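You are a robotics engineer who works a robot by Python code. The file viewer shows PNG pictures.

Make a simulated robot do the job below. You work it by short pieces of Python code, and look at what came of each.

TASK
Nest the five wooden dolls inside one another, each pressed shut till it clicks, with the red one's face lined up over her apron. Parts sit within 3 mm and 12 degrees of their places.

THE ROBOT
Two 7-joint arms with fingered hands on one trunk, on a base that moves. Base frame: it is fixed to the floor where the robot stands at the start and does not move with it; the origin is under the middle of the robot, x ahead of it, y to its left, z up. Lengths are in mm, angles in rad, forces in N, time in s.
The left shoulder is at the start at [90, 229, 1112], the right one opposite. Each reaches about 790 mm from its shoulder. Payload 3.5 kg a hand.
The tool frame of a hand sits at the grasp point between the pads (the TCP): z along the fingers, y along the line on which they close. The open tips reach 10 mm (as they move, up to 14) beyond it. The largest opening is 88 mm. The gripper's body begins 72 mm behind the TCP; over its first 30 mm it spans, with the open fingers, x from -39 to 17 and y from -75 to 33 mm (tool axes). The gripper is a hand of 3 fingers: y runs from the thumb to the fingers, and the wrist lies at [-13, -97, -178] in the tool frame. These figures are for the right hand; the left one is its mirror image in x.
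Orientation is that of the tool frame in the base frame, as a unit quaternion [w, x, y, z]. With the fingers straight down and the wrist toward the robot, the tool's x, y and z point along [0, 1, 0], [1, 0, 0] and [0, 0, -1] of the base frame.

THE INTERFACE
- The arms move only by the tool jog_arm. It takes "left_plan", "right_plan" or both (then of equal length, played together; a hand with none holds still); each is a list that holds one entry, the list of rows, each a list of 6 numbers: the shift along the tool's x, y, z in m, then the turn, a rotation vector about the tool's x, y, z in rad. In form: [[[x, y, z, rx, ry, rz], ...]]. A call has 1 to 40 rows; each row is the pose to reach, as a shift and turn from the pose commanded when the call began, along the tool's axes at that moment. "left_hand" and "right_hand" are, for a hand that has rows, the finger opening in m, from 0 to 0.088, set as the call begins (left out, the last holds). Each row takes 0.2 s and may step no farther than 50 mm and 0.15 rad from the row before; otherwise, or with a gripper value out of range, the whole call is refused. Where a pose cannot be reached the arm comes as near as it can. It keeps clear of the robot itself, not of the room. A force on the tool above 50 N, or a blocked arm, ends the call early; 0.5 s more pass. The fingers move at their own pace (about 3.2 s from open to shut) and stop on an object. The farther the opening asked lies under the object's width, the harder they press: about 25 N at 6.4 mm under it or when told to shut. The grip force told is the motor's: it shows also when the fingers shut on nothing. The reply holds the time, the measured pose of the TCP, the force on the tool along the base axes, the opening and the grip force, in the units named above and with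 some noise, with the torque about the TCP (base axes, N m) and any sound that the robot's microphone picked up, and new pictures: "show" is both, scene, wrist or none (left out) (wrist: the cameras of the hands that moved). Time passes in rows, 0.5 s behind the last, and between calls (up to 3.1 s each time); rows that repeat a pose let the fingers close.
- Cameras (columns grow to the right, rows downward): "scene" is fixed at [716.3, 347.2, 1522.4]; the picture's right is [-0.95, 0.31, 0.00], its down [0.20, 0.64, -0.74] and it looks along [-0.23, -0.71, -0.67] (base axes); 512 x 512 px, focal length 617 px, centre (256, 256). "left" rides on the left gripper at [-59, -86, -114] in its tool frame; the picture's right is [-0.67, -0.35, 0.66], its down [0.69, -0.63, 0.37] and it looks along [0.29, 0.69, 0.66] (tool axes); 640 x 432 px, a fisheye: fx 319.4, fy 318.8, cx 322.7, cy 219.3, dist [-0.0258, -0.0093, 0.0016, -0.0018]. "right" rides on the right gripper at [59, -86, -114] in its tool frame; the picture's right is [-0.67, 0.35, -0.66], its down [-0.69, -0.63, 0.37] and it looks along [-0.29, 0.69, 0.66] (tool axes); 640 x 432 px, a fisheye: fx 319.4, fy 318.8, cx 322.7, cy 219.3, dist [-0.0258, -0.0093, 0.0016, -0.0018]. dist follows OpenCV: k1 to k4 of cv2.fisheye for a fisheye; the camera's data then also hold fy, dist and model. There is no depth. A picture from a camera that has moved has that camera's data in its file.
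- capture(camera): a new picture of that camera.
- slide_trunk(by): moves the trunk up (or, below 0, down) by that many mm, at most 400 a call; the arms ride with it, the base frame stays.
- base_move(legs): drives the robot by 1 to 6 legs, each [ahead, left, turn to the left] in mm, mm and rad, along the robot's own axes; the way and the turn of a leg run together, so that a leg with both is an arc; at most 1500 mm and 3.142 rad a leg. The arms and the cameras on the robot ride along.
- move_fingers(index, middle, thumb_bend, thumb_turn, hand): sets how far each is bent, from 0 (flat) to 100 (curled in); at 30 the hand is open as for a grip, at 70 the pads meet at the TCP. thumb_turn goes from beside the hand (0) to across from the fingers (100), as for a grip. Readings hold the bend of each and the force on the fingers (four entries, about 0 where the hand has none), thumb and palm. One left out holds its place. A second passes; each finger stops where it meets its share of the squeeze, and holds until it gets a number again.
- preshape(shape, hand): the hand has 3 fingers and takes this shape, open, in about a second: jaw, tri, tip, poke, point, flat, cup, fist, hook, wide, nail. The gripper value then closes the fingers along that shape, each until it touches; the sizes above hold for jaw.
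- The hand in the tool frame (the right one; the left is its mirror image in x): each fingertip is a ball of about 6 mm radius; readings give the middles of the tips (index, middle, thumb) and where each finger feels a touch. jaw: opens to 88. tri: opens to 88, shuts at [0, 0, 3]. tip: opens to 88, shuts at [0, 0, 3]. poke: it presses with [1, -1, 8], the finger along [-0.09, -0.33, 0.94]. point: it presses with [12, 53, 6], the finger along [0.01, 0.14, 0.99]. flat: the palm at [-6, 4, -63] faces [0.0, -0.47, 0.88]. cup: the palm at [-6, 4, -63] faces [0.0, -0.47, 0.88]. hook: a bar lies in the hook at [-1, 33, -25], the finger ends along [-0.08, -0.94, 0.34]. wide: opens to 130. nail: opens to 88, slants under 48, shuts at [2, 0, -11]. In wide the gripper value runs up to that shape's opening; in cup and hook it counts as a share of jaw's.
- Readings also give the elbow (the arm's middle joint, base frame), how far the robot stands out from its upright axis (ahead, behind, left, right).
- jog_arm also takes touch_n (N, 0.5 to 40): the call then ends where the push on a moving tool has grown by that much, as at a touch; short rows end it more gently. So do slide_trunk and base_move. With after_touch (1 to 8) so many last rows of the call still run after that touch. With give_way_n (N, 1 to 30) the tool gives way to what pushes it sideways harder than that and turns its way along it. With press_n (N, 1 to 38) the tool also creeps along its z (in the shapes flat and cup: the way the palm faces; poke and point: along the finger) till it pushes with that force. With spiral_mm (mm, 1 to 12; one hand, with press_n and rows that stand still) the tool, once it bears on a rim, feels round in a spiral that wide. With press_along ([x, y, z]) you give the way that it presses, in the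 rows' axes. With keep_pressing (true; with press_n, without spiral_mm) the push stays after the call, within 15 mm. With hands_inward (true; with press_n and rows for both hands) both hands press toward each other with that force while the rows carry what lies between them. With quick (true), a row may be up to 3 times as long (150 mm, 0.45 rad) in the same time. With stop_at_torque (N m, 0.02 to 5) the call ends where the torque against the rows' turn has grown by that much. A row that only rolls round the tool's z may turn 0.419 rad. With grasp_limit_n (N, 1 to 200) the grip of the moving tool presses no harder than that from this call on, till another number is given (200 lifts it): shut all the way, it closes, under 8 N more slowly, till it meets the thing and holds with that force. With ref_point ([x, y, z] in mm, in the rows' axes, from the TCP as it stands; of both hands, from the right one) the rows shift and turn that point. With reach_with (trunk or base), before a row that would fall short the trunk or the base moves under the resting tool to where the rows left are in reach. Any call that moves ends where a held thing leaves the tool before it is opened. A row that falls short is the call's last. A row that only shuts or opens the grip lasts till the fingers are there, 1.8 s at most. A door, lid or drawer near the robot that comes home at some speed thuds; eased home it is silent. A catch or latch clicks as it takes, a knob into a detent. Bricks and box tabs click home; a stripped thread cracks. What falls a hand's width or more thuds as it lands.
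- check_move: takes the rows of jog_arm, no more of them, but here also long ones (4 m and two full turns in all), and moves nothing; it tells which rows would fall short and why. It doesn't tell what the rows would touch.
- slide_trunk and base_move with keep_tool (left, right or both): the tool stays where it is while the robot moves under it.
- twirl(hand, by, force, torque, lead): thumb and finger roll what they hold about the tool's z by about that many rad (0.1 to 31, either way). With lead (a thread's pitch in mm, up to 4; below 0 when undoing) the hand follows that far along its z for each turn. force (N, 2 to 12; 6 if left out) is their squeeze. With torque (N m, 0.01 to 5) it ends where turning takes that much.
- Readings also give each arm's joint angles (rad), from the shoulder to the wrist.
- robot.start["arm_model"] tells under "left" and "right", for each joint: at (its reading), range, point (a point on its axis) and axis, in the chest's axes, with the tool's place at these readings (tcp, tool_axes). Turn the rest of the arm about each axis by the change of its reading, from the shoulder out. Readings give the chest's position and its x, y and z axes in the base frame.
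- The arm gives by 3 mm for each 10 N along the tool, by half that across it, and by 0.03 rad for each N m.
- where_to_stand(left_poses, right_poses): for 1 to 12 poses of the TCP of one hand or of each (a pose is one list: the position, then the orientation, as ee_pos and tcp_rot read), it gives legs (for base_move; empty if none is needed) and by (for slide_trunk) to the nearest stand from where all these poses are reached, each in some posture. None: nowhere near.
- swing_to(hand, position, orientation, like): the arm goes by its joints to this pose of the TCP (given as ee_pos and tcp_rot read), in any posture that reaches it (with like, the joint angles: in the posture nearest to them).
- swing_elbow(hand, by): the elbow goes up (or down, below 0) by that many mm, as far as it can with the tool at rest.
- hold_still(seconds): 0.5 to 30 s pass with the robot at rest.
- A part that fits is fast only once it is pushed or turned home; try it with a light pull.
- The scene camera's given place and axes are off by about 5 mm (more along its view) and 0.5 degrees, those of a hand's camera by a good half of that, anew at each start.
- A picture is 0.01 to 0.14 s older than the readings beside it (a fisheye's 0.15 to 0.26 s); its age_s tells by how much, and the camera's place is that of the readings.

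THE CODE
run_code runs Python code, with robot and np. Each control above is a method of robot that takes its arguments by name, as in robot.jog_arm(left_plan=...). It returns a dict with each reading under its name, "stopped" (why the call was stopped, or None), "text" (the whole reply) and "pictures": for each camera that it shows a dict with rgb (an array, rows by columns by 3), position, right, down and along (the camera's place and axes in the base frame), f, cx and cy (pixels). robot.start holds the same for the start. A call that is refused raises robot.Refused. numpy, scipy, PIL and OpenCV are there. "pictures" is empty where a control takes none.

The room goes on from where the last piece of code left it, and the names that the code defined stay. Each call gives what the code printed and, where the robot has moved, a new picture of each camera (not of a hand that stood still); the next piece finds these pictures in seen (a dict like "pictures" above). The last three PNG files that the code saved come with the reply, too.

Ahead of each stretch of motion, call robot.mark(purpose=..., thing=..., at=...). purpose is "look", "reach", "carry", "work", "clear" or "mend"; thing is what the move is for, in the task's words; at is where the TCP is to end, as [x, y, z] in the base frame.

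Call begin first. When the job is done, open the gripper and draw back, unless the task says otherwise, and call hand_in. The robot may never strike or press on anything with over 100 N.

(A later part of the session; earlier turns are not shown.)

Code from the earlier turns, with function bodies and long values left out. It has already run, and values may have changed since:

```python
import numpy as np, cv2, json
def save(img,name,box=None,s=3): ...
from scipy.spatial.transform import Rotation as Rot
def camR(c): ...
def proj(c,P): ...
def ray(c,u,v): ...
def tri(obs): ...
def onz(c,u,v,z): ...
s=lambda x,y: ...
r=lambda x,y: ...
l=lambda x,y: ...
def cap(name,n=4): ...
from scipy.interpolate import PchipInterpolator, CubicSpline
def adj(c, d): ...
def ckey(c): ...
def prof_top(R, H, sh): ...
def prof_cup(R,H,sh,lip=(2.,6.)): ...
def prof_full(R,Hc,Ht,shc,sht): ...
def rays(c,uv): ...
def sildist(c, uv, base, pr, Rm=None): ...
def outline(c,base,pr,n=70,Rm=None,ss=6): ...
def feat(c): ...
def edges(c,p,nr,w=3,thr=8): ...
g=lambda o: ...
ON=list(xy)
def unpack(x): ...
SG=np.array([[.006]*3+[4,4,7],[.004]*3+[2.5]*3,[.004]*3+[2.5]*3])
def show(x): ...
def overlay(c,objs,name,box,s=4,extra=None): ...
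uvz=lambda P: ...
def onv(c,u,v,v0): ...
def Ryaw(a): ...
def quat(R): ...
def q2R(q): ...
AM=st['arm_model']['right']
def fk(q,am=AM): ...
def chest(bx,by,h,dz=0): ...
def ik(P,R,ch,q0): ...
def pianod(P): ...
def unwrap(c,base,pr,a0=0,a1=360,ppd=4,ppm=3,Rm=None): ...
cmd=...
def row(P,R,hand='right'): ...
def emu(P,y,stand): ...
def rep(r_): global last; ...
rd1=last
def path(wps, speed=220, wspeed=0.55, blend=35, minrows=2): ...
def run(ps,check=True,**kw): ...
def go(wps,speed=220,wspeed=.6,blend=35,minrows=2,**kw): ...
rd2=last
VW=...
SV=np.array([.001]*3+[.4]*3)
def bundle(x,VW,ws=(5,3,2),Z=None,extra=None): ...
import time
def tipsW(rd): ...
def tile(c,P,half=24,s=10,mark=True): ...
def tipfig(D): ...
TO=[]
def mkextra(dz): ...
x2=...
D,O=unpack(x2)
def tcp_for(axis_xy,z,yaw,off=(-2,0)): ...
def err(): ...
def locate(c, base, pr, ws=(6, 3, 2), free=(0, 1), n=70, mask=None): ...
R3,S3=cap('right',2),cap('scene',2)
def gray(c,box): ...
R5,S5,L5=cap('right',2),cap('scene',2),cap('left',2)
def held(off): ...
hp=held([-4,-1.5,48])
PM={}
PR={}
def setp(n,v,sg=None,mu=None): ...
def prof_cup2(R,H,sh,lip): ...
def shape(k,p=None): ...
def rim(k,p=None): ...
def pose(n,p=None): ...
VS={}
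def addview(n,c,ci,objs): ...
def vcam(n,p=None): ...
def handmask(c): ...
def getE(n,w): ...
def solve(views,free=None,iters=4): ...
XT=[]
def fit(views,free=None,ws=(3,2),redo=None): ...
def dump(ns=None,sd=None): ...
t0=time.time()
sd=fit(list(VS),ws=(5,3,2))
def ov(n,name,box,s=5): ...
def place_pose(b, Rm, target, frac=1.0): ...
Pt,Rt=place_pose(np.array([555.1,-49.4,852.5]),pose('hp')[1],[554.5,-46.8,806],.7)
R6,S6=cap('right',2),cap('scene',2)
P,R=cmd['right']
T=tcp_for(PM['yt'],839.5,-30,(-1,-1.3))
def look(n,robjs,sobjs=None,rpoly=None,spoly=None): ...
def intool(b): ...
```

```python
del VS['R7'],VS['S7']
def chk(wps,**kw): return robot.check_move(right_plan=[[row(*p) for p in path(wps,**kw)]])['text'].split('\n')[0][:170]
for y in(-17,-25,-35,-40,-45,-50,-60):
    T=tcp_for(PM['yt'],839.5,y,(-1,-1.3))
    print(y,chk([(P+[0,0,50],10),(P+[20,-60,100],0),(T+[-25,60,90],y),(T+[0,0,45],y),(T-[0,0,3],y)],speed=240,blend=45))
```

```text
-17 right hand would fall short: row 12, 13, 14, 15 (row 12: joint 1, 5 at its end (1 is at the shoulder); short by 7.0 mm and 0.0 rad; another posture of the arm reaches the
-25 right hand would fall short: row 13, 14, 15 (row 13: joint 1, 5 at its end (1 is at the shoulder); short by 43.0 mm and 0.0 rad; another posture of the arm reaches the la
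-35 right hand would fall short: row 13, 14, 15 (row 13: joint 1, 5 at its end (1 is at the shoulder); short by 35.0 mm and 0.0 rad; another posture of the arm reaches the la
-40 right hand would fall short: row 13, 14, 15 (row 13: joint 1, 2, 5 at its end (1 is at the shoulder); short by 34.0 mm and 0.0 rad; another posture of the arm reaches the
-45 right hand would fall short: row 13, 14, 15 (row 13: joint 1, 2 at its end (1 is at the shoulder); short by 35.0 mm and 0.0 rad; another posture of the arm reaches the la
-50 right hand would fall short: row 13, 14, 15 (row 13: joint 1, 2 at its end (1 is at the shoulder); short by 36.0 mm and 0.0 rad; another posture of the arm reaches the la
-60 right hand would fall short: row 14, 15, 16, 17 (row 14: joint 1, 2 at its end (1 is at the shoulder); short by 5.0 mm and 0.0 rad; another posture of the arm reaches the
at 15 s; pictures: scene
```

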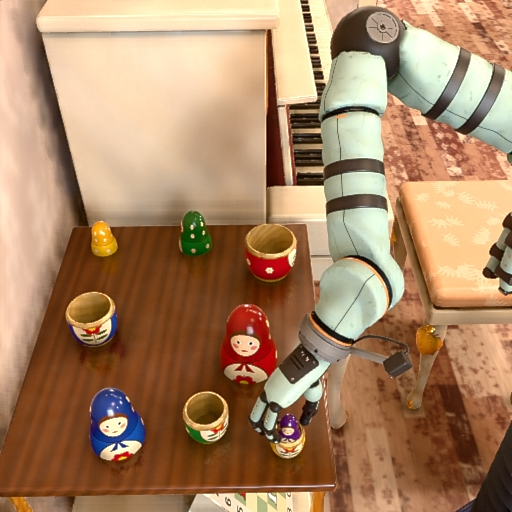

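```python
def chest_now(): return np.array(last['chest position']),np.array(last['chest axes']).T
def jac(q):
    p0,R0,_=fk(q);J=np.zeros((6,7))
    for i in range(7):
        d=q.copy();d[i]+=1e-5;p,R_,_=fk(d);J[:,i]=np.r_[p-p0,Rot.from_matrix(R_@R0.T).as_rotvec()*300]/1e-5
    return J,p0,R0
def track(q,P,R,ch):
    Pl=ch[1].T@(P-ch[0]);Rl=ch[1].T@R;q=q.copy()
    for _ in range(40):
        J,p,R0=jac(q);e=np.r_[Pl-p,Rot.from_matrix(Rl@R0.T).as_rotvec()*300]
        if np.linalg.norm(e)<.05:break
        e*=min(1,12/np.linalg.norm(e));q+=J.T@np.linalg.solve(J@J.T+4*np.eye(6),e)
    return q
def selfmotion(q,P,R,ch,sgn,n=25,h=.1):
    out=[];prev=None
    for i in range(n):
        nv=np.linalg.svd(jac(q)[0])[2][-1]
        if prev is None:
            if ((ch[1]@(fk(q+.01*nv)[2][3]-fk(q)[2][3]))[2])*sgn<0:nv=-nv
        elif nv@prev<0:nv=-nv
        prev=nv;q=track(q+h*nv,P,R,ch);out.append(q)
    return out
ch=chest_now();q0=np.array(last['right_joint angles']);P,R=cmd['right']
T=tcp_for(PM['yt'],839.5,-30,(-1,-1.3))
pp=path([(P+[0,0,50],10),(P+[20,-60,100],4),(T+[-25,60,90],-27),(T+[0,0,45],-30),(T,-30)],240,blend=45)
for q in [q0]+selfmotion(q0,P,R,ch,-1,24)[1::2]:
    el=ch[0]+ch[1]@fk(q)[2][3];qq=q
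    for p_,R_ in pp:qq=track(qq,p_,R_,ch)
    ps=fk(qq)[2]@ch[1].T+ch[0]
    print(q.round(2),el.round(),'->',qq.round(2),ps[3].round(),round(pianod(np.linspace(ps[3],ps[5],20))))
```

```text
[-0.98  2.48  0.92  2.13  1.09 -0.9   1.98] [ 370. -288. 1207.] -> [-1.3   2.49  0.24  0.89  3.32 -0.39 -0.11] [ 373. -315. 1146.] 89
[-1.1   2.45  1.05  2.11  1.1  -0.95  1.93] [ 370. -300. 1190.] -> [-1.27  2.5   0.21  0.92  3.34 -0.38 -0.12] [ 374. -312. 1151.] 97
[-1.22  2.42  1.19  2.11  1.11 -1.01  1.89] [ 369. -310. 1175.] -> [-2.38  2.97  0.92 -0.89  3.72 -1.41  0.16] [ 312. -271.  908.] 75
[-1.35  2.4   1.33  2.11  1.12 -1.07  1.85] [ 368. -318. 1160.] -> [-1.58  2.44  0.73  0.66  2.92 -0.53  0.16] [ 364. -331. 1111.] 79
[-1.47  2.39  1.47  2.11  1.13 -1.12  1.82] [ 366. -324. 1146.] -> [-1.64  2.09  0.97  1.26  2.27 -0.33  0.6 ] [ 290. -391. 1146.] 55
[-1.6   2.39  1.61  2.11  1.14 -1.18  1.79] [ 364. -329. 1131.] -> [-2.08  2.41  1.98  0.65  1.86 -0.86  0.58] [ 343. -350. 1073.] 92
[-1.73  2.4   1.75  2.11  1.14 -1.23  1.75] [ 361. -334. 1117.] -> [-1.84  2.72  2.69 -0.03  1.3  -0.93  0.13] [ 402. -273. 1075.] 103
[-1.85  2.41  1.89  2.11  1.14 -1.28  1.72] [ 358. -338. 1101.] -> [-1.64  2.74  2.89 -0.29  1.04 -0.84 -0.06] [ 410. -258. 1115.] 107
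[-1.98  2.43  2.03  2.11  1.14 -1.34  1.69] [ 355. -340. 1084.] -> [-1.67  2.73  2.95 -0.26  0.96 -0.83 -0.02] [ 407. -263. 1113.] 106
[-2.1   2.47  2.17  2.12  1.14 -1.4   1.66] [ 351. -341. 1065.] -> [-1.6   2.73  2.98 -0.36  0.92 -0.77 -0.08] [ 409. -258. 1126.] 110
[-2.21  2.51  2.31  2.12  1.14 -1.47  1.62] [ 346. -341. 1044.] -> [-2.1   2.68  3.09  0.36  1.   -1.07  0.34] [ 373. -310. 1045.] 95
[-2.32  2.58  2.44  2.13  1.14 -1.54  1.58] [ 340. -338. 1021.] -> [-2.45  2.65  3.19  0.85  1.07 -1.27  0.62] [ 328. -344. 1008.] 110
[-2.41  2.65  2.57  2.13  1.14 -1.62  1.53] [ 333. -332.  995.] -> [-2.    2.69  3.11  0.22  0.95 -1.02  0.26] [ 383. -300. 1059.] 95
at 15 s; pictures: none, as the robot has not moved
```

```python
rg=np.array(AM['range'])
def simseq(q,P,y,sq,ch,verbose=True):
    out=[]
    for n,P1,y1 in sq:
        P1=np.array(P1,float);k=int(max(np.linalg.norm(P1-P)/35,abs(y1-y)/8))+1;mm=9;pd=999
        for t in np.linspace(0,1,k+1)[1:]:
            q=track(q,P+(P1-P)*t,Ryaw(y+(y1-y)*t),ch);ps=fk(q)[2]@ch[1].T+ch[0]
            mm=min(mm,np.minimum(q-rg[:,0],rg[:,1]-q).min());pd=min(pd,pianod(np.linspace(ps[3],ps[5],20)))
        P,y=P1,y1
        if n and verbose:print('   ',n,q.round(2),ps[3].round(),'lim %.2f piano %d'%(mm,pd))
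    return q
SQ=[('',[724,-510,900],-30),('yt',[724,-510,839],-30),('',[700,-450,960],-25),('',[555,-47,960],10),('yc',[555,-47,868],10),('',[555,-47,930],10),('',[645,-104,930],10),('gc',[645,-104,876],10),('',[645,-104,950],10),('',[572,-468,930],-42),('gt',[572,-468,850],-42),('',[572,-468,960],-42),('',[645,-104,960],5),('gc',[645,-104,890],5),('',[645,-104,970],5),('',[763,-317,970],-10),('bc',[763,-317,897],-10),('',[763,-317,950],-10),('',[759,-130,950],0),('bt',[759,-130,860],0),('',[759,-130,1000],0),('',[763,-317,1000],-10),('bc',[763,-317,910],-10),('',[763,-317,1000],-10),('',[466,-369,1000],-20),('rc',[466,-369,915],-20),('',[466,-369,980],-20),('',[560,-196,970],-68),('rt',[560,-196,868],-68),('',[560,-196,1030],-60),('rc+',[466,-369,1030],31),('rc',[466,-369,930],31)]
M_=np.array([660,-380,950.]);q=q0
for t in np.linspace(0,1,12):q=track(q,(P+[0,0,90])*(1-t)+M_*t,Ryaw(10-35*t),ch)
print(q.round(2),(ch[0]+ch[1]@fk(q)[2][3]).round())
sm=selfmotion(q,M_,Ryaw(-25),ch,-1,30)
for i,qq in enumerate(sm):
    if i%2:print(i,qq.round(2),(ch[0]+ch[1]@fk(qq)[2][3]).round())
for i in(9,15,21):
    print(i);simseq(sm[i],M_,-25,SQ,ch)
```

```text
[-0.81  2.08  0.75  1.43  1.77 -0.95  1.14] [ 288. -379. 1193.]
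1 [-0.94  2.06  0.9   1.42  1.75 -0.98  1.15] [ 287. -381. 1188.]
3 [-1.07  2.05  1.05  1.42  1.73 -1.01  1.15] [ 287. -383. 1183.]
5 [-1.2   2.05  1.2   1.41  1.71 -1.03  1.16] [ 286. -385. 1179.]
7 [-1.33  2.04  1.35  1.41  1.7  -1.05  1.16] [ 286. -386. 1176.]
9 [-1.46  2.04  1.5   1.41  1.68 -1.06  1.16] [ 285. -387. 1172.]
11 [-1.59  2.04  1.64  1.41  1.66 -1.08  1.16] [ 285. -389. 1169.]
13 [-1.72  2.04  1.79  1.41  1.64 -1.1   1.16] [ 285. -390. 1166.]
15 [-1.85  2.05  1.94  1.41  1.63 -1.12  1.17] [ 284. -391. 1162.]
17 [-1.98  2.05  2.09  1.42  1.61 -1.14  1.17] [ 284. -392. 1158.]
19 [-2.11  2.06  2.24  1.42  1.59 -1.16  1.17] [ 284. -393. 1153.]
21 [-2.24  2.08  2.39  1.43  1.57 -1.19  1.17] [ 283. -394. 1148.]
23 [-2.36  2.1   2.54  1.44  1.55 -1.22  1.17] [ 283. -395. 1140.]
25 [-2.47  2.13  2.7   1.44  1.53 -1.27  1.17] [ 283. -397. 1130.]
27 [-2.56  2.19  2.85  1.45  1.5  -1.34  1.17] [ 283. -397. 1115.]
29 [-2.62  2.26  3.    1.46  1.46 -1.43  1.16] [ 285. -396. 1095.]
9
    yt [-1.96  2.75  1.31 -0.16  2.91 -0.98  0.05] [ 384. -277. 1012.] lim -0.81 piano 63
    yc [-2.01  4.12  0.94 -1.73  3.21 -1.79 -0.03] [251.  60. 906.] lim -1.78 piano 414
    gc [-1.89  3.78  1.   -1.36  3.29 -1.74 -0.05] [334.  -2. 920.] lim -1.41 piano 381
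    gt [-2.15  3.19  1.32 -1.16  3.16 -1.51  0.18] [ 362. -183.  914.] lim -1.23 piano 96
    gc [-1.87  3.79  0.98 -1.38  3.23 -1.75  0.05] [335.   2. 925.] lim -1.42 piano 388
    bc [-1.74  3.06  0.95 -0.43  3.17 -1.28  0.07] [ 417. -184. 1009.] lim -0.58 piano 243
    bt [-1.77  3.46  0.87 -0.7   3.13 -1.33  0.16] [393. -77. 960.] lim -0.89 piano 395
    bc [-1.71  3.05  0.95 -0.44  3.16 -1.31  0.08] [ 419. -183. 1016.] lim -0.56 piano 243
    rc [-1.91  3.38  1.51 -1.8   3.41 -2.18 -0.22] [ 390. -101.  946.] lim -1.84 piano 142
    rt [-1.95  3.92  0.98 -1.54  2.5  -1.79  1.19] [299.  25. 908.] lim -1.59 piano 391
    rc+ [-1.23  2.99  1.61 -1.43  3.36 -2.94 -0.56] [ 429. -150. 1156.] lim -1.79 piano 72
    rc [-1.6   3.08  1.77 -1.5   3.55 -2.8  -0.73] [ 433. -150. 1059.] lim -1.54 piano 58
15
    yt [-2.84  2.59  3.23  1.42  1.18 -1.49  0.97] [ 266. -379.  996.] lim -1.69 piano 106
    yc [-0.66  3.13  3.37 -1.75  0.55  0.15 -0.67] [ 345. -120. 1305.] lim -1.81 piano 385
    gc [-0.82  3.07  3.26 -1.38  0.65 -0.19 -0.68] [ 372. -136. 1278.] lim -1.42 piano 354
    gt [-1.04  2.62  2.85 -1.19  0.77 -0.25 -0.38] [ 371. -258. 1238.] lim -1.25 piano 96
    gc [-0.76  3.15  3.16 -1.39  0.72 -0.23 -0.57] [ 363. -108. 1286.] lim -1.43 piano 374
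    bc [-1.33  2.91  2.99 -0.43  0.84 -0.82 -0.14] [ 421. -195. 1170.] lim -0.48 piano 243
    bt [-1.18  3.24  3.   -0.7   0.79 -0.58 -0.16] [ 419.  -91. 1182.] lim -0.77 piano 389
    bc [-1.3   2.9   2.97 -0.44  0.84 -0.85 -0.12] [ 419. -194. 1177.] lim -0.47 piano 243
    rc [-0.01  2.5   2.35 -1.86  0.51 -0.08 -0.93] [ 220. -290. 1331.] lim -1.89 piano 142
    rt [-0.97  3.8   2.42 -1.54  1.   -0.73  1.  ] [ 332.   77. 1168.] lim -1.59 piano 391
    rc+ [ 0.28  2.53  2.18 -1.47  0.62 -1.2  -1.13] [ 171. -294. 1336.] lim -1.81 piano 72
    rc [ 0.23  2.32  2.18 -1.56  0.53 -0.89 -1.39] [ 195. -340. 1299.] lim -1.60 piano 58
21
    yt [-2.46  2.65  3.2   0.87  1.07 -1.29  0.63] [ 327. -344. 1007.] lim -1.30 piano 98
    yc [-2.54  2.9   2.84  2.15  1.19 -1.94  1.42] [ 317. -298.  933.] lim -1.39 piano 195
    gc [-2.45  2.91  2.99  1.78  1.19 -1.75  1.02] [ 336. -288.  944.] lim -1.30 piano 206
    gt [-3.05  2.77  3.67  1.59  1.05 -1.64  1.15] [ 216. -374.  956.] lim -1.90 piano 83
    gc [-2.4   2.88  2.95  1.8   1.2  -1.81  1.17] [ 343. -291.  956.] lim -1.25 piano 200
    bc [-2.09  2.79  3.05  0.84  1.09 -1.4   0.55] [ 384. -285. 1024.] lim -0.94 piano 199
    bt [-2.1   3.02  2.89  1.11  0.99 -1.47  0.81] [ 394. -228.  981.] lim -0.95 piano 258
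    bc [-2.07  2.78  3.05  0.85  1.1  -1.43  0.56] [ 385. -285. 1029.] lim -0.92 piano 199
    rc [-3.19  3.05  4.05  2.23  1.5  -2.18  1.06] [ 156. -339.  902.] lim -2.09 piano 142
    rt [-3.85  1.15  3.59  2.06  1.77 -1.32  2.94] [ 392. -247. 1269.] lim -2.70 piano 261
    rc+ [-3.    2.72  4.22  1.86  2.49 -2.61  0.69] [ 221. -387.  979.] lim -2.09 piano 70
    rc [-2.91  3.05  4.22  1.91  2.28 -2.73  0.54] [ 222. -325.  899.] lim -1.82 piano 58
at 15 s; pictures: none, as the robot has not moved
```

```python
ch=chest_now()
print('low elbow')
qa=ik([724,-510,900],Ryaw(-30),ch,np.array([0.1,1.15,.6,1.,1.2,-1.4,.8]))[0]
sm=selfmotion(qa,np.array([724,-510,900.]),Ryaw(-30),ch,1,14)
for qq in(qa,sm[6],sm[13]):
    print(qq.round(2));simseq(qq,np.array([724,-510,900.]),-30,SQ,ch)
for stand in[(25,80,27),(10,60,30)]:
    c2=chest(*stand);q=track(q0,P,R,c2);print(stand,q.round(2));simseq(q,P,10,[('',P+[0,0,90],10)]+SQ,c2)
```

```text
low elbow
[ 1.    1.13  0.22  0.6   0.95 -1.39  0.46]
    yt [ 0.94  1.08  0.2   0.52  0.91 -1.21  0.39] [ 386. -327. 1010.] lim 0.49 piano 81
    yc [ 0.64  0.8  -0.23  2.24  1.35 -2.18  1.55] [ 344. -291.  895.] lim 0.26 piano 188
    gc [ 0.7   0.75 -0.04  1.89  1.27 -2.    1.11] [ 358. -278.  899.] lim 0.61 piano 209
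    gt [ 0.19  0.91  0.63  1.66  1.07 -1.88  1.16] [ 235. -372.  905.] lim 0.82 piano 84
    gc [ 0.74  0.78 -0.07  1.91  1.3  -2.07  1.26] [ 366. -280.  910.] lim 0.60 piano 204
    bc [ 0.93  0.94  0.1   1.1   1.09 -1.63  0.66] [ 396. -298.  976.] lim 1.06 piano 188
    bt [ 0.96  0.7  -0.11  1.33  1.   -1.7   0.9 ] [ 410. -234.  935.] lim 0.99 piano 252
    bc [ 0.95  0.94  0.11  1.1   1.1  -1.67  0.67] [ 399. -297.  981.] lim 1.04 piano 189
    rc [ 0.07  0.75  0.92  2.26  1.7  -2.45  1.28] [ 187. -357.  872.] lim 0.26 piano 142
    rt [-0.65  2.7   0.41  1.95  1.91 -1.26  2.81] [ 366. -232. 1262.] lim -0.13 piano 274
    rc+ [ 0.16  1.13  1.08  1.86  2.6  -2.64  0.82] [ 231. -409.  969.] lim 0.19 piano 69
    rc [ 0.22  0.79  1.06  1.95  2.43 -2.76  0.71] [ 227. -357.  882.] lim 0.10 piano 58
[ 1.01  1.28 -0.3   0.6   1.35 -1.25  0.54]
    yt [ 0.95  1.21 -0.31  0.52  1.32 -1.09  0.47] [ 379. -341. 1029.] lim 0.49 piano 81
    yc [ 0.85  1.19 -0.6   2.25  1.33 -1.78  1.68] [ 366. -344. 1000.] lim 0.25 piano 145
    gc [ 0.83  1.18 -0.46  1.9   1.35 -1.57  1.24] [ 365. -345. 1000.] lim 0.60 piano 145
    gt [-0.18  1.43  0.34  1.64  1.3  -1.36  1.42] [ 205. -434. 1045.] lim 0.87 piano 67
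    gc [-0.73  2.6   0.55  1.79  1.44 -0.54  1.54] [ 366. -257. 1246.] lim -0.04 piano 245
    bc [-1.25  2.56  0.83  0.83  2.44 -0.66  0.4 ] [ 392. -283. 1157.] lim -0.10 piano 198
    bt [-1.1   2.83  0.65  1.1   2.16 -0.47  0.81] [ 417. -203. 1176.] lim -0.27 piano 275
    bc [-1.22  2.55  0.81  0.84  2.45 -0.69  0.41] [ 390. -283. 1164.] lim -0.06 piano 199
    rc [-0.45  1.11  0.9   2.23  1.55 -1.73  1.24] [ 112. -428.  996.] lim 0.28 piano 141
    rt [-0.95  2.46  0.86  1.94  1.86 -1.65  2.92] [ 364. -296. 1209.] lim 0.09 piano 197
    rc+ [-0.31  1.29  1.16  1.84  2.39 -1.99  0.36] [ 161. -438. 1033.] lim 0.36 piano 70
    rc [-0.22  1.04  0.97  1.94  2.14 -1.91  0.21] [ 145. -416.  958.] lim 0.55 piano 58
[ 1.13  1.4  -0.86  0.61  1.71 -1.09  0.55]
    yt [ 1.06  1.31 -0.86  0.53  1.7  -0.95  0.48] [ 378. -347. 1052.] lim 0.50 piano 81
    yc [ 1.09  1.35 -0.93  2.27  1.29 -1.56  1.75] [ 376. -350. 1063.] lim 0.23 piano 138
    gc [ 1.07  1.37 -0.85  1.91  1.36 -1.31  1.31] [ 370. -356. 1066.] lim 0.59 piano 134
    gt [ 0.74  1.98 -1.13  1.68  1.37 -0.77  1.59] [ 247. -407. 1180.] lim 0.49 piano 76
    gc [ 1.07  1.35 -0.8   1.93  1.38 -1.44  1.43] [ 373. -352. 1065.] lim 0.58 piano 137
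    bc [ 1.09  1.32 -0.72  1.11  1.52 -1.21  0.79] [ 380. -346. 1063.] lim 1.07 piano 142
    bt [ 1.18  1.1  -0.83  1.34  1.32 -1.3   1.11] [ 418. -294. 1033.] lim 1.15 piano 192
    bc [ 1.11  1.33 -0.71  1.11  1.54 -1.24  0.79] [ 381. -346. 1068.] lim 1.05 piano 142
    rc [ 0.94  2.45 -1.33  2.28  1.26 -0.52  1.39] [ 143. -371. 1267.] lim -0.01 piano 142
    rt [-0.58  2.85  0.25  1.96  1.95 -1.06  2.73] [ 365. -191. 1279.] lim -0.28 piano 316
    rc+ [ 1.6   2.46 -1.46  1.89  2.64 -1.2  -0.32] [ 104. -402. 1200.] lim 0.00 piano 72
    rc [ 1.65  2.42 -1.79  1.97  2.49 -0.86 -0.54] [ 114. -410. 1186.] lim 0.11 piano 58
(25, 80, 27) [-0.95  1.99  0.79  2.35  1.02 -1.06  1.96]
    yt [ 0.2   1.5  -0.08  0.66  1.74 -0.94  0.45] [ 381. -341. 1052.] lim 0.63 piano 81
    yc [-1.    1.97  0.9   2.35  1.13 -1.13  1.89] [ 380. -319. 1177.] lim 0.14 piano 156
    gc [-0.99  1.94  0.87  1.99  1.29 -0.86  1.4 ] [ 374. -325. 1174.] lim 0.17 piano 159
    gt [-0.88  1.22  0.86  1.66  1.31 -1.17  1.33] [ 208. -403. 1075.] lim 0.20 piano 76
    gc [-1.04  1.93  0.98  2.01  1.33 -0.98  1.5 ] [ 373. -325. 1175.] lim 0.11 piano 158
    bc [-1.18  2.04  0.83  1.15  2.05 -0.65  0.59] [ 395. -307. 1171.] lim -0.03 piano 170
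    bt [-1.17  2.26  0.87  1.43  1.58 -0.63  1.2 ] [ 435. -252. 1177.] lim -0.02 piano 220
    bc [-1.12  2.02  0.81  1.16  2.05 -0.7   0.61] [ 391. -310. 1173.] lim 0.03 piano 168
    rc [-0.9   0.79  1.23  2.25  1.57 -1.51  1.02] [  93. -382. 1026.] lim 0.14 piano 142
    rt [-1.65  1.93  1.51  2.14  1.75 -1.9   3.02] [ 372. -326. 1174.] lim -0.50 piano 159
    rc+ [-0.73  1.    1.58  1.84  2.49 -2.05  0.27] [ 165. -398. 1032.] lim -0.23 piano 72
    rc [-0.53  0.78  1.37  1.92  2.26 -2.03  0.14] [ 156. -371.  951.] lim 0.45 piano 58
(10, 60, 30) [-0.95  1.99  0.79  2.32  1.04 -1.07  1.98]
    yt [ 0.09  1.5   0.03  0.68  1.7  -0.95  0.5 ] [ 376. -350. 1051.] lim 0.65 piano 81
    yc [-1.    1.96  0.91  2.33  1.15 -1.15  1.91] [ 385. -320. 1176.] lim 0.15 piano 152
    gc [-0.99  1.93  0.87  1.97  1.3  -0.87  1.42] [ 378. -328. 1173.] lim 0.16 piano 154
    gt [-0.89  1.19  0.88  1.68  1.29 -1.21  1.37] [ 208. -414. 1073.] lim 0.18 piano 73
    gc [-1.05  1.92  0.98  1.99  1.34 -0.99  1.52] [ 377. -329. 1174.] lim 0.10 piano 153
    bc [-1.17  2.01  0.81  1.14  2.03 -0.66  0.63] [ 394. -312. 1171.] lim -0.02 piano 164
    bt [-1.18  2.25  0.86  1.4   1.59 -0.64  1.2 ] [ 435. -254. 1175.] lim -0.03 piano 217
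    bc [-1.1   2.    0.79  1.15  2.02 -0.71  0.64] [ 391. -316. 1172.] lim 0.05 piano 162
    rc [-0.92  0.77  1.24  2.27  1.55 -1.53  1.08] [  95. -396. 1026.] lim 0.13 piano 142
    rt [-1.68  1.92  1.53  2.12  1.77 -1.91  3.04] [ 376. -329. 1175.] lim -0.53 piano 155
    rc+ [-0.74  0.97  1.6   1.86  2.47 -2.06  0.31] [ 166. -409. 1028.] lim -0.27 piano 71
    rc [-0.53  0.75  1.4   1.95  2.24 -2.04  0.18] [ 157. -380.  946.] lim 0.47 piano 58
at 15 s; pictures: none, as the robot has not moved
```

```python
q=np.array(rd1['right_joint angles']);print('model check',simseq(q,np.array(rd1['right_ee_pos']),12,[('',[580,-366,975],-17),('',[591,-370,915],-20)],ch).round(2),rd2['right_joint angles'])
qb=sm[2];simseq(qb,np.array([724,-510,900.]),-30,SQ,ch)
for A_,B_,yb in[(P+[10,-20,100],np.array([680,-380,960.]),-25),(np.array([610,-280,960.]),np.array([690,-420,950.]),-28)]:
    qA=simseq(q0,P,10,[('',P+[0,0,80],10),('',A_,5 if A_[1]>-100 else -15)],ch);qB=simseq(qb,np.array([724,-510,900.]),-30,[('',B_,yb)],ch);print(qA.round(2),qB.round(2))
    for t in np.linspace(0,1,9):
        p_,R_,ps=fk(qA*(1-t)+qB*t);print('  ',(ch[0]+ch[1]@p_).round(),(ch[1]@R_)[:,2].round(2),(ch[0]+ch[1]@ps[3]).round())
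for M_ in([600,-380,950.],[620,-420,950.],[580,-380,950.]):
    M_=np.array(M_);q=simseq(q0,P,10,[('',P+[0,0,80],10),('',M_,-20)],ch);print(M_,q.round(2))
    for qq in selfmotion(q,M_,Ryaw(-20),ch,-1,24)[3::4]:print('   ',qq.round(2),(ch[0]+ch[1]@fk(qq)[2][3]).round())
```

```text
model check [-0.89  1.8   0.88  1.77  1.52 -1.01  1.23] [-0.85, 1.789, 0.867, 1.789, 1.529, -1.047, 1.243]
    yt [ 0.94  1.14 -0.01  0.52  1.09 -1.17  0.43] [ 382. -334. 1017.] lim 0.49 piano 81
    yc [ 0.73  1.03 -0.42  2.25  1.34 -1.95  1.63] [ 358. -328.  954.] lim 0.25 piano 159
    gc [ 0.74  1.   -0.26  1.9   1.33 -1.76  1.19] [ 361. -323.  952.] lim 0.61 piano 165
    gt [ 0.02  1.14  0.48  1.65  1.19 -1.66  1.3 ] [ 212. -411.  962.] lim 0.85 piano 72
    gc [ 0.8   1.05 -0.32  1.91  1.36 -1.81  1.35] [ 369. -326.  970.] lim 0.60 piano 161
    bc [ 0.93  1.09 -0.16  1.1   1.27 -1.49  0.74] [ 387. -323. 1004.] lim 1.06 piano 163
    bt [ 1.    0.87 -0.35  1.33  1.14 -1.57  1.  ] [ 412. -266.  967.] lim 1.14 piano 221
    bc [ 0.95  1.1  -0.16  1.1   1.28 -1.53  0.74] [ 389. -323. 1009.] lim 1.04 piano 164
    rc [-0.17  0.92  0.89  2.24  1.61 -2.09  1.24] [ 143. -399.  924.] lim 0.27 piano 142
    rt [-0.76  2.57  0.6   1.95  1.88 -1.45  2.86] [ 366. -266. 1239.] lim -0.00 piano 234
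    rc+ [-0.03  1.2   1.1   1.85  2.45 -2.32  0.58] [ 199. -424.  993.] lim 0.33 piano 69
    rc [ 0.05  0.89  1.01  1.95  2.23 -2.35  0.44] [ 190. -384.  906.] lim 0.48 piano 58
[-0.68  2.37  0.91  2.1   1.57 -1.07  1.7 ] [ 0.64  1.28  0.12  1.43  1.41 -1.81  1.15]
   [567. -63. 956.] [-0.  0. -1.] [ 332. -311. 1241.]
   [ 613. -135. 1014.] [ 0.15 -0.05 -0.99] [ 302. -343. 1238.]
   [ 637. -211. 1060.] [ 0.25 -0.1  -0.96] [ 276. -372. 1222.]
   [ 645. -283. 1085.] [ 0.29 -0.13 -0.95] [ 259. -395. 1195.]
   [ 645. -345. 1087.] [ 0.28 -0.14 -0.95] [ 252. -411. 1160.]
   [ 645. -389. 1069.] [ 0.24 -0.12 -0.96] [ 255. -419. 1121.]
   [ 650. -411. 1036.] [ 0.18 -0.08 -0.98] [ 270. -417. 1082.]
   [ 662. -407.  997.] [ 0.09 -0.03 -1.  ] [ 295. -404. 1047.]
   [ 680. -380.  960.] [ 0. -0. -1.] [ 327. -381. 1019.]
[-0.68  1.95  0.82  1.85  1.63 -1.16  1.37] [ 0.68  1.27  0.12  1.28  1.34 -1.73  1.03]
   [ 610. -280.  960.] [ 0. -0. -1.] [ 261. -398. 1183.]
   [ 622. -332.  990.] [ 0.08 -0.04 -1.  ] [ 246. -410. 1169.]
   [ 627. -378. 1008.] [ 0.12 -0.06 -0.99] [ 237. -419. 1148.]
   [ 629. -417. 1014.] [ 0.14 -0.07 -0.99] [ 236. -425. 1124.]
   [ 632. -444. 1009.] [ 0.14 -0.07 -0.99] [ 242. -426. 1098.]
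   [ 638. -458.  995.] [ 0.12 -0.05 -0.99] [ 255. -422. 1072.]
   [ 650. -459.  978.] [ 0.09 -0.03 -1.  ] [ 276. -413. 1049.]
   [ 668. -446.  961.] [ 0.05 -0.01 -1.  ] [ 302. -398. 1031.]
   [ 690. -420.  950.] [-0. -0. -1.] [ 332. -377. 1019.]
[ 600. -380.  950.] [-0.69  1.78  0.81  1.71  1.64 -1.14  1.15]
    [-0.38  1.71  0.59  1.72  1.63 -1.25  1.16] [ 225. -426. 1130.]
    [-0.1   1.57  0.46  1.74  1.6  -1.45  1.17] [ 229. -430. 1086.]
    [ 0.11  1.37  0.46  1.76  1.55 -1.72  1.17] [ 243. -422. 1028.]
    [ 0.29  1.16  0.52  1.77  1.5  -2.    1.16] [ 266. -398.  972.]
    [ 0.46  0.96  0.62  1.78  1.44 -2.27  1.12] [ 299. -357.  927.]
    [ 0.64  0.76  0.75  1.79  1.34 -2.5   1.05] [ 337. -305.  901.]
[ 620. -420.  950.] [-0.71  1.85  0.76  1.51  1.75 -1.01  0.93]
    [-0.41  1.81  0.51  1.52  1.73 -1.08  0.95] [ 239. -418. 1151.]
    [-0.12  1.69  0.36  1.54  1.67 -1.24  0.97] [ 239. -425. 1116.]
    [ 0.1   1.5   0.37  1.56  1.59 -1.49  0.99] [ 246. -425. 1061.]
    [ 0.27  1.29  0.46  1.57  1.5  -1.76  0.98] [ 265. -409. 1006.]
    [ 0.43  1.09  0.57  1.58  1.4  -2.02  0.95] [ 293. -379.  958.]
    [ 0.61  0.89  0.71  1.59  1.27 -2.24  0.87] [ 329. -335.  927.]
[ 580. -380.  950.] [-0.67  1.69  0.85  1.79  1.62 -1.22  1.17]
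    [-0.37  1.6   0.67  1.81  1.61 -1.38  1.18] [ 208. -434. 1104.]
    [-0.1   1.45  0.57  1.82  1.58 -1.61  1.19] [ 217. -432. 1053.]
    [ 0.11  1.26  0.57  1.84  1.56 -1.88  1.19] [ 236. -416.  995.]
    [ 0.3   1.06  0.62  1.85  1.52 -2.16  1.18] [ 265. -385.  944.]
    [ 0.48  0.86  0.72  1.86  1.48 -2.44  1.15] [ 302. -340.  907.]
    [ 0.67  0.67  0.84  1.87  1.39 -2.68  1.08] [ 343. -284.  889.]
at 15 s; pictures: none, as the robot has not moved
```

```python
T=tcp_for(PM['yt'],839.5,-30,(-1,-1.3))
robot.mark(purpose='reach',thing='yellow top half',at=T.round(1).tolist())
r_=go([(P+[0,0,50],10),(P+[15,-50,95],4),([605,-215,955],-10)],speed=240,blend=45,right_hand=0.050)
B_=np.array([700,-410,945.]);qB=simseq(qb,np.array([724,-510,900.]),-30,[('',B_,-28)],ch);qA=np.array(last['right_joint angles'])
pp=np.array([ch[0]+ch[1]@fk(qA*(1-t)+qB*t)[0] for t in np.linspace(0,1,12)]);print(qB.round(2),pianod(pp),pp[:,2].min(),pp[:,2].max())
if pianod(pp)>100:
    r_=robot.swing_to(hand='right',position=B_.tolist(),orientation=quat(Ryaw(-28)),like=qB.tolist());rep(r_)
    cmd['right']=[B_.copy(),Ryaw(-28)]
    print(chk([(T+[0,0,60],-30),(T-[0,0,3],-30)]))
```

```text
t 17.3 stop None pos [605.0, -215.7, 955.1] yaw -10.0 z [-0.003 -0.003 -1.   ] F [0.5, 0.7, 0.9] M [0.01, 0.0, 0.01] open 48.1 grip 0.1
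   tips [[5.0, 30.0, 2.8], [-9.3, 31.1, 2.3], [0.4, -31.7, 3.2]] ff [0.0, 0.1, 0.1, 0.0, 0.1, 0.0] q [-0.661, 2.07, 0.813, 1.953, 1.607, -1.148, 1.506] elbow [280.7, -378.4, 1199.8] piano 162
    right joints allow a turn about the tool's z of : [1.396, -1.396]
[ 0.72  1.24  0.08  1.26  1.3  -1.73  1.04] 106.70276831548944 944.9389471689123 1036.6792259398042
t 19.7 stop None pos [701.0, -410.8, 945.0] yaw -28.0 z [-0.002  0.003 -1.   ] F [-0.4, 0.1, 0.7] M [-0.01, 0.02, -0.01] open 48.1 grip 0.0
   tips [[5.0, 30.0, 2.8], [-9.3, 31.1, 2.3], [0.4, -31.7, 3.2]] ff [0.1, 0.0, 0.0, 0.0, 0.1, 0.1] q [0.719, 1.255, 0.079, 1.272, 1.318, -1.735, 1.056] elbow [337.4, -373.7, 1020.7] piano 112
every row is in reach
at 20 s; pictures: scene, right
```

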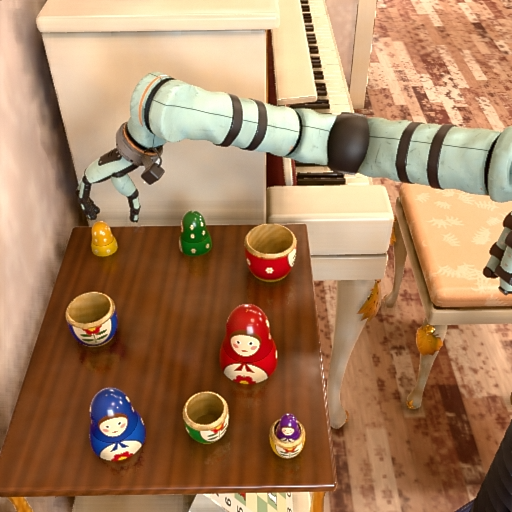

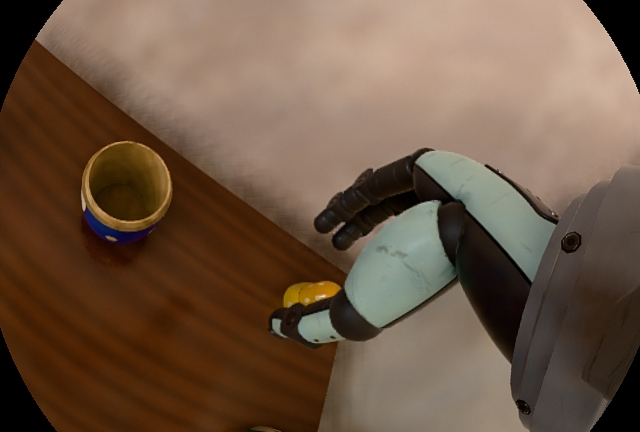

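```python
TH=[[(266,312),(292,298),(332,292),(345,260),(420,200),(470,330),(330,348),(266,345)]]
look('7',['bc','yt'],rpoly=TH);fit(['R7'],['vR7'],(4,2));print(PM['vR7'])
r_=go([(T+[0,0,55],-30),(T+[0,0,4],-30)],speed=170,blend=35)
look('8',[('yt','t1')],rpoly=TH);setp('t1',PM['yt'],5)
fit(['R8'],['t1'],(6,3,2));print(PM['t1'],PM['yt'],intool([*PM['t1'],836]),err())
ov('R8','a.png',(220,180,420,360));save(VS['S8']['c']['rgb'],'b.png',(50,90,250,290),5)
```

```text
median px 0.39
[-0.00031561  0.00025358  0.00041302  0.08735701 -0.0573731   0.18369036]
t 22.2 stop None pos [726.8, -510.2, 844.2] yaw -29.8 z [ 0.001 -0.002 -1.   ] F [0.6, 0.3, 0.1] M [0.03, 0.03, -0.01] open 48.2 grip 0.1
   tips [[5.0, 30.0, 2.8], [-9.3, 31.1, 2.3], [0.4, -31.7, 3.2]] ff [0.0, 0.0, 0.1, 0.1, 0.0, 0.0] q [0.913, 1.147, -0.002, 0.581, 1.098, -1.206, 0.471] elbow [371.4, -338.5, 1014.7] piano 82
    right joints allow a turn about the tool's z of : [0.698, -0.175]
median px 0.39
[ 726.60781399 -512.9126029 ] [ 724.40257418 -510.60245046] [-2.4  1.2  8.2] [0.77159279 0.18642506 0.7       ]
at 22 s; pictures: scene, right, a.png, b.png
```

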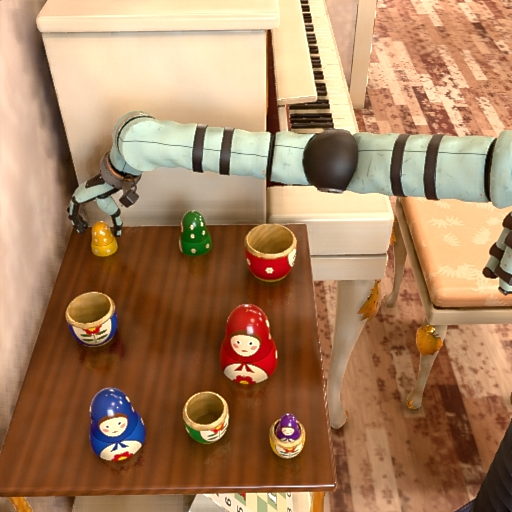

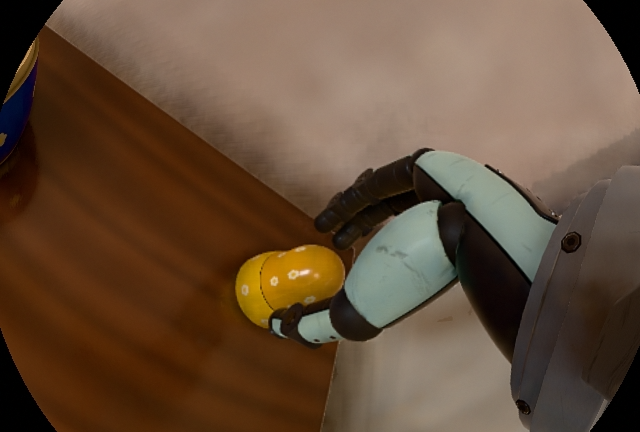

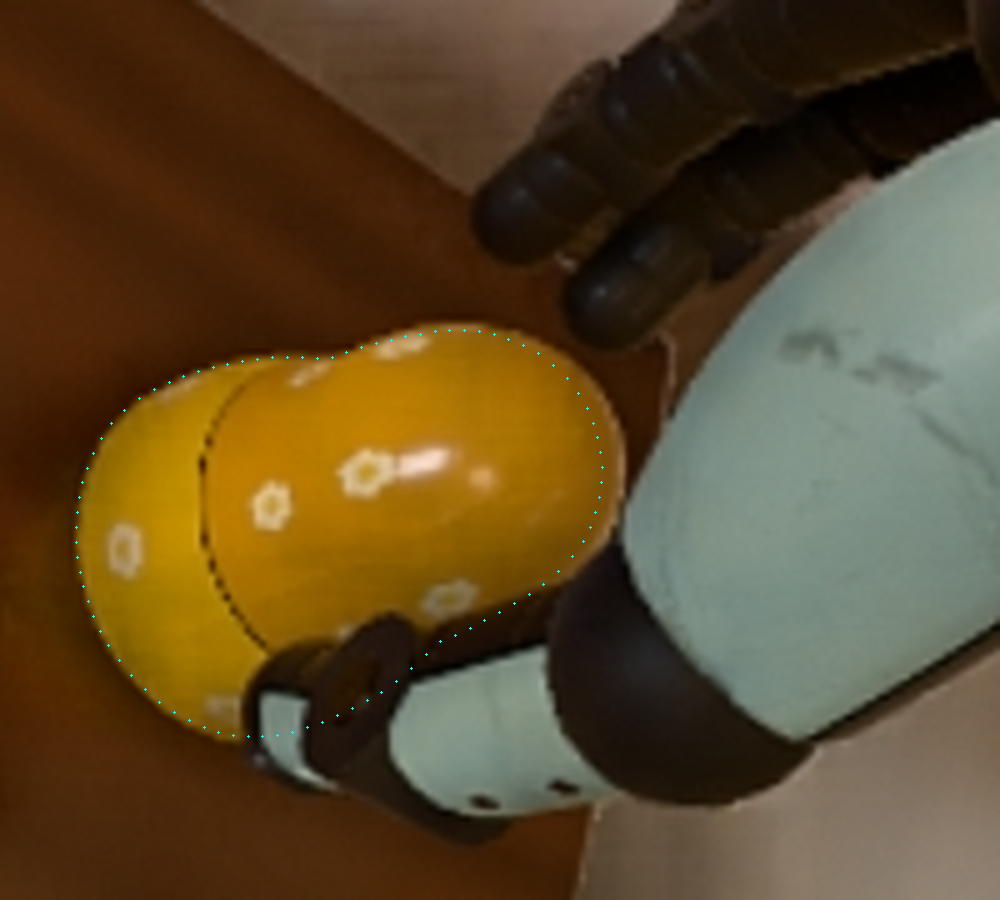

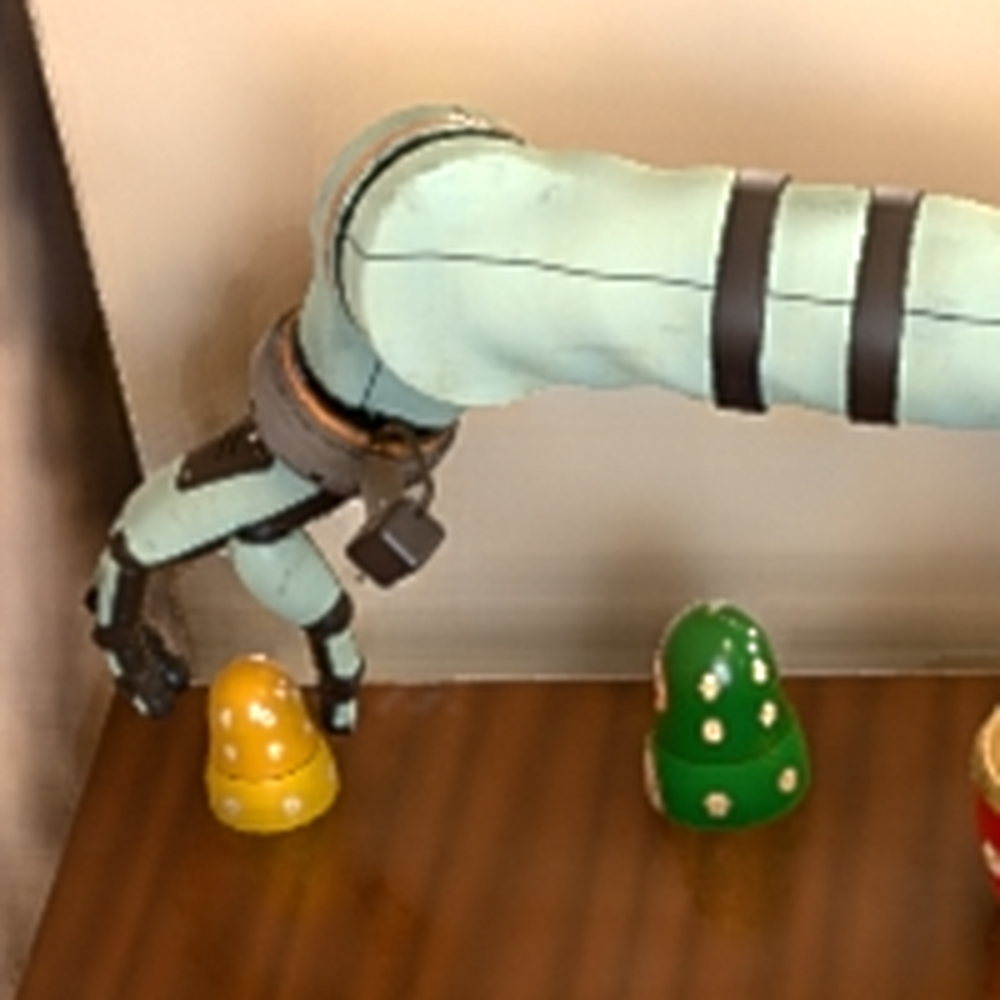

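```python
VS['R8']['objs']=[('yt','yt')];del PM['t1']
GV=['S','R0','L0','R1','L1','R2','R3','R5','S5','R7','R8']
sd=fit(GV,ws=(6,3),redo=['R8']);sd=fit(GV,ws=(2.5,2));dump(sd=sd);print({n:PM['v'+n].round(4).tolist() for n in GV[5:]})
print(intool([*PM['yt'],836]))
ov('R8','a.png',(220,180,420,360));ov('R7','b.png',(60,120,200,260),7)
```

```text
median px 0.27
median px 0.27
cam0 [-0.0027 -0.002   0.0062 -3.0199  3.2724  2.5534] [0.002 0.002 0.001 1.512 1.537 1.347]
cam1 [ 0.0023 -0.001   0.003  -0.2301  3.1882 -3.4592] [0.001 0.001 0.001 0.667 0.509 0.707]
cam2 [-0.0038  0.0001 -0.0097  1.4779 -0.7217 -0.3414] [0.002 0.002 0.001 1.188 1.125 1.061]
zt [801.6] [0.8]
rc [ 466.3 -368.9] [0.4 0.5]
bc [ 763.6 -316.8] [0.6 0.6]
gc [ 645.4 -103.8] [0.6 0.6]
yc [554.5 -47. ] [0.6 0.6]
rt [ 559.6 -196. ] [0.5 0.5]
bt [ 758.9 -130.4] [0.7 0.6]
gt [ 572.2 -468.7] [0.4 0.6]
yt [ 725.5 -511.8] [0.5 0.6]
p [ 596.4 -377.6] [0.4 0.5]
szr [ 41.9  62.5 102.3] [0.1 0.6 0.9]
szb [35.5 51.8 89.5] [0.1 0.5 0.9]
szg [29.  42.8 71.2] [0.1 0.5 0.6]
szy [22.2 31.1 55.4] [0.1 0.5 0.6]
szp [15.4 23.2 40.1] [0.1 0.5 0.7]
shc [0.6181 0.9461 0.9888] [0. 0. 0.]
lip [3.5 6.3 5.1] [0.3 0.3 0.1]
sht [0.9628 0.8806 0.7597 0.7092 0.6609 0.5912 0.4231] [0.005 0.006 0.01  0.006 0.007 0.007 0.02 ]
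tipdz [1.4] [0.9]
hp [555.0982 -50.4006 852.8796  -0.064    0.0192] [0.795 0.708 1.049 0.02  0.024]
{'R2': [-0.0006, 0.0, -0.0003, -0.0669, 0.4357, -0.0346], 'R3': [-0.0, -0.0002, -0.0002, -0.006, -0.0886, -0.0347], 'R5': [-0.0002, 0.002, -0.0002, 0.9407, -0.1072, -0.0006], 'S5': [0.0, -0.0, 0.0, -0.0, -0.0, 0.0], 'R7': [0.0003, 0.0005, 0.0002, 0.2238, -0.3305, 0.214], 'R8': [-0.0005, -0.0007, 0.0001, -0.6513, 0.4333, -0.1629]}
[-2.  -0.3  8.2]
at 22 s; pictures: a.png, b.png
```

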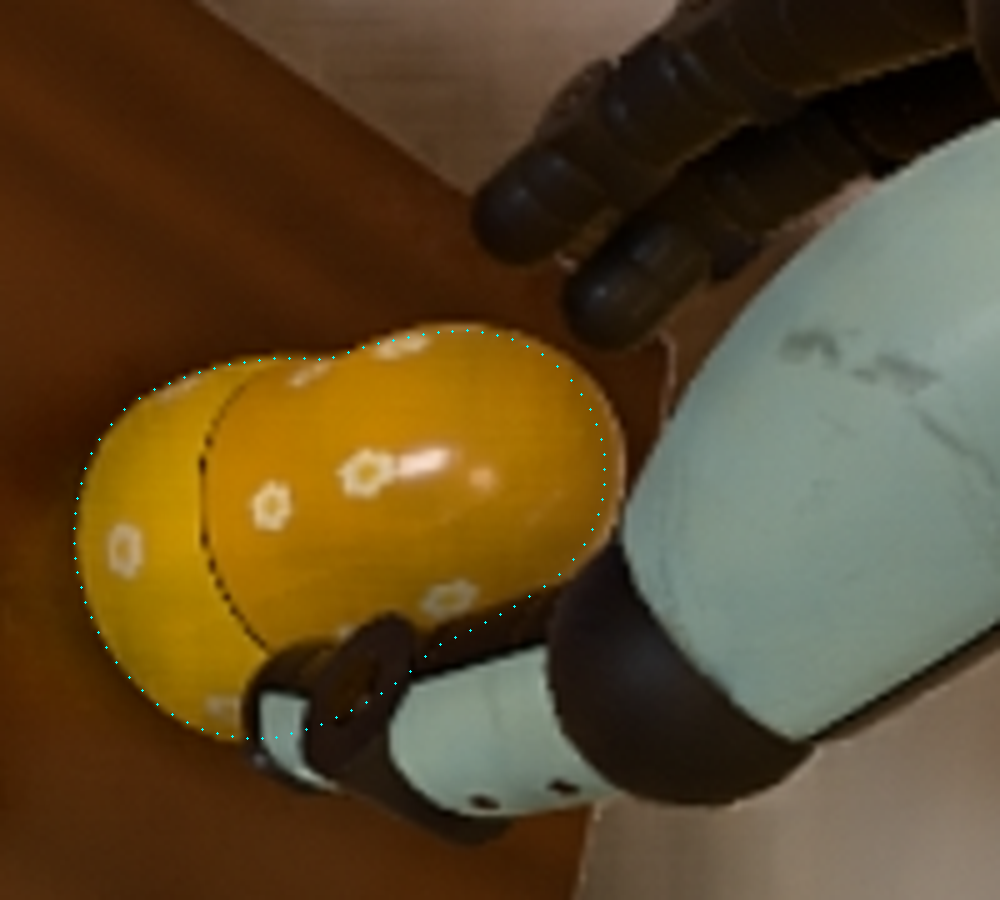

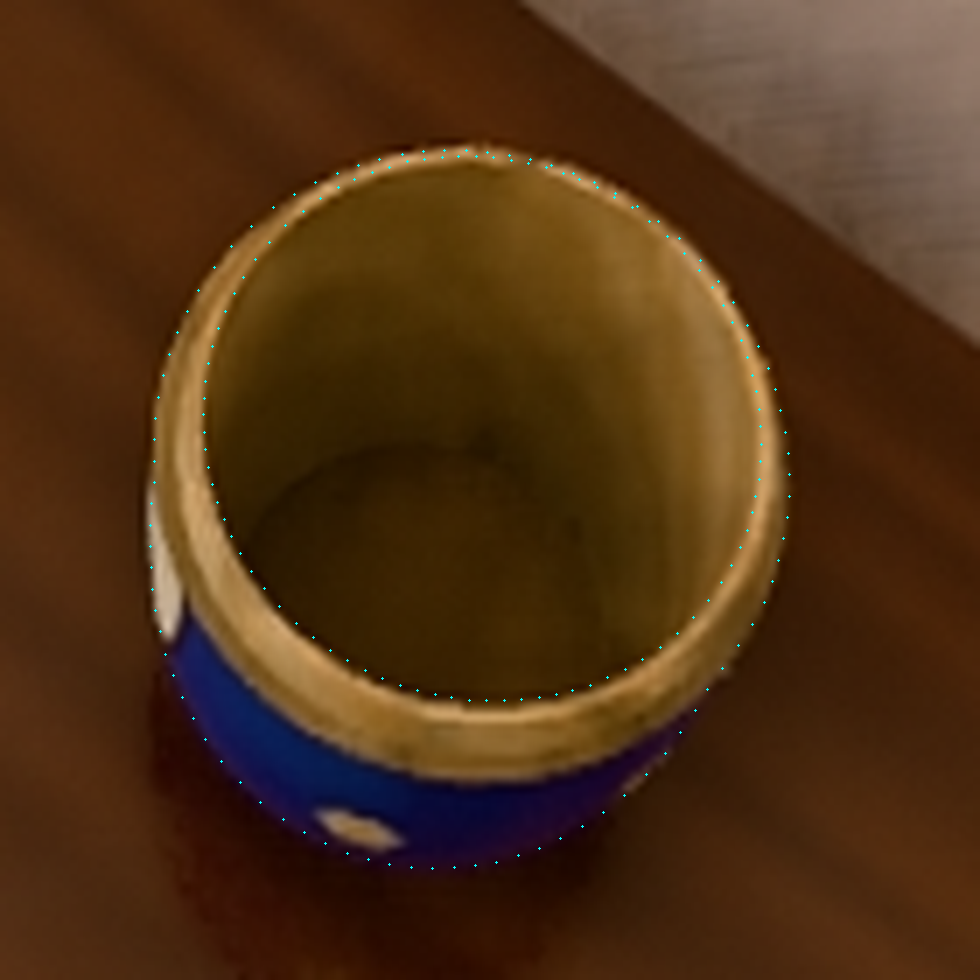

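```python
P,R=cmd['right'];P=P+R@[-1.2,1.7,7.5]
r_=run([(P+[0,0,2.5],R),(P,R)],check=False)
r_=run([(P,R)],check=False,right_hand=0.0,grasp_limit_n=18)
look('9',['yt']);ov('R9','a.png',(220,180,420,360))
```

```text
t 22.9 stop None pos [727.3, -511.6, 837.3] yaw -29.7 z [ 0.  0. -1.] F [0.5, 0.4, -0.1] M [-0.02, 0.01, -0.02] open 48.2 grip 0.0
   tips [[5.0, 30.0, 2.8], [-9.3, 31.1, 2.3], [0.4, -31.7, 3.2]] ff [0.0, 0.1, 0.0, 0.0, 0.0, 0.0] q [0.944, 1.134, -0.012, 0.518, 1.086, -1.168, 0.426] elbow [382.4, -332.7, 1018.2] piano 81
    right joints allow a turn about the tool's z of : [0.524, -0.175]
t 24.8 stop None pos [727.2, -511.7, 837.3] yaw -29.7 z [ 0.  0. -1.] F [0.5, 0.1, 0.0] M [0.0, -0.01, 0.02] open 23.7 grip 12.5
   tips [[6.5, 16.6, 4.6], [-10.4, 17.5, 2.3], [0.2, -20.5, 1.6]] ff [6.9, 3.7, 0.1, 0.0, 10.9, 0.1] q [0.942, 1.134, -0.012, 0.52, 1.084, -1.168, 0.428] elbow [381.2, -332.2, 1017.8] piano 81
    left_mean force : [-0.24, -0.08, 0.12]
    right_mean force : [-0.11, 0.01, 0.03]
    right_touch : [[4.5, 13.2, 3.6], [-7.4, 15.6, 4.3], [0.2, -16.3, 3.1]]
    right joints allow a turn about the tool's z of : [0.524, -0.175]
at 25 s; pictures: scene, right, a.png
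```

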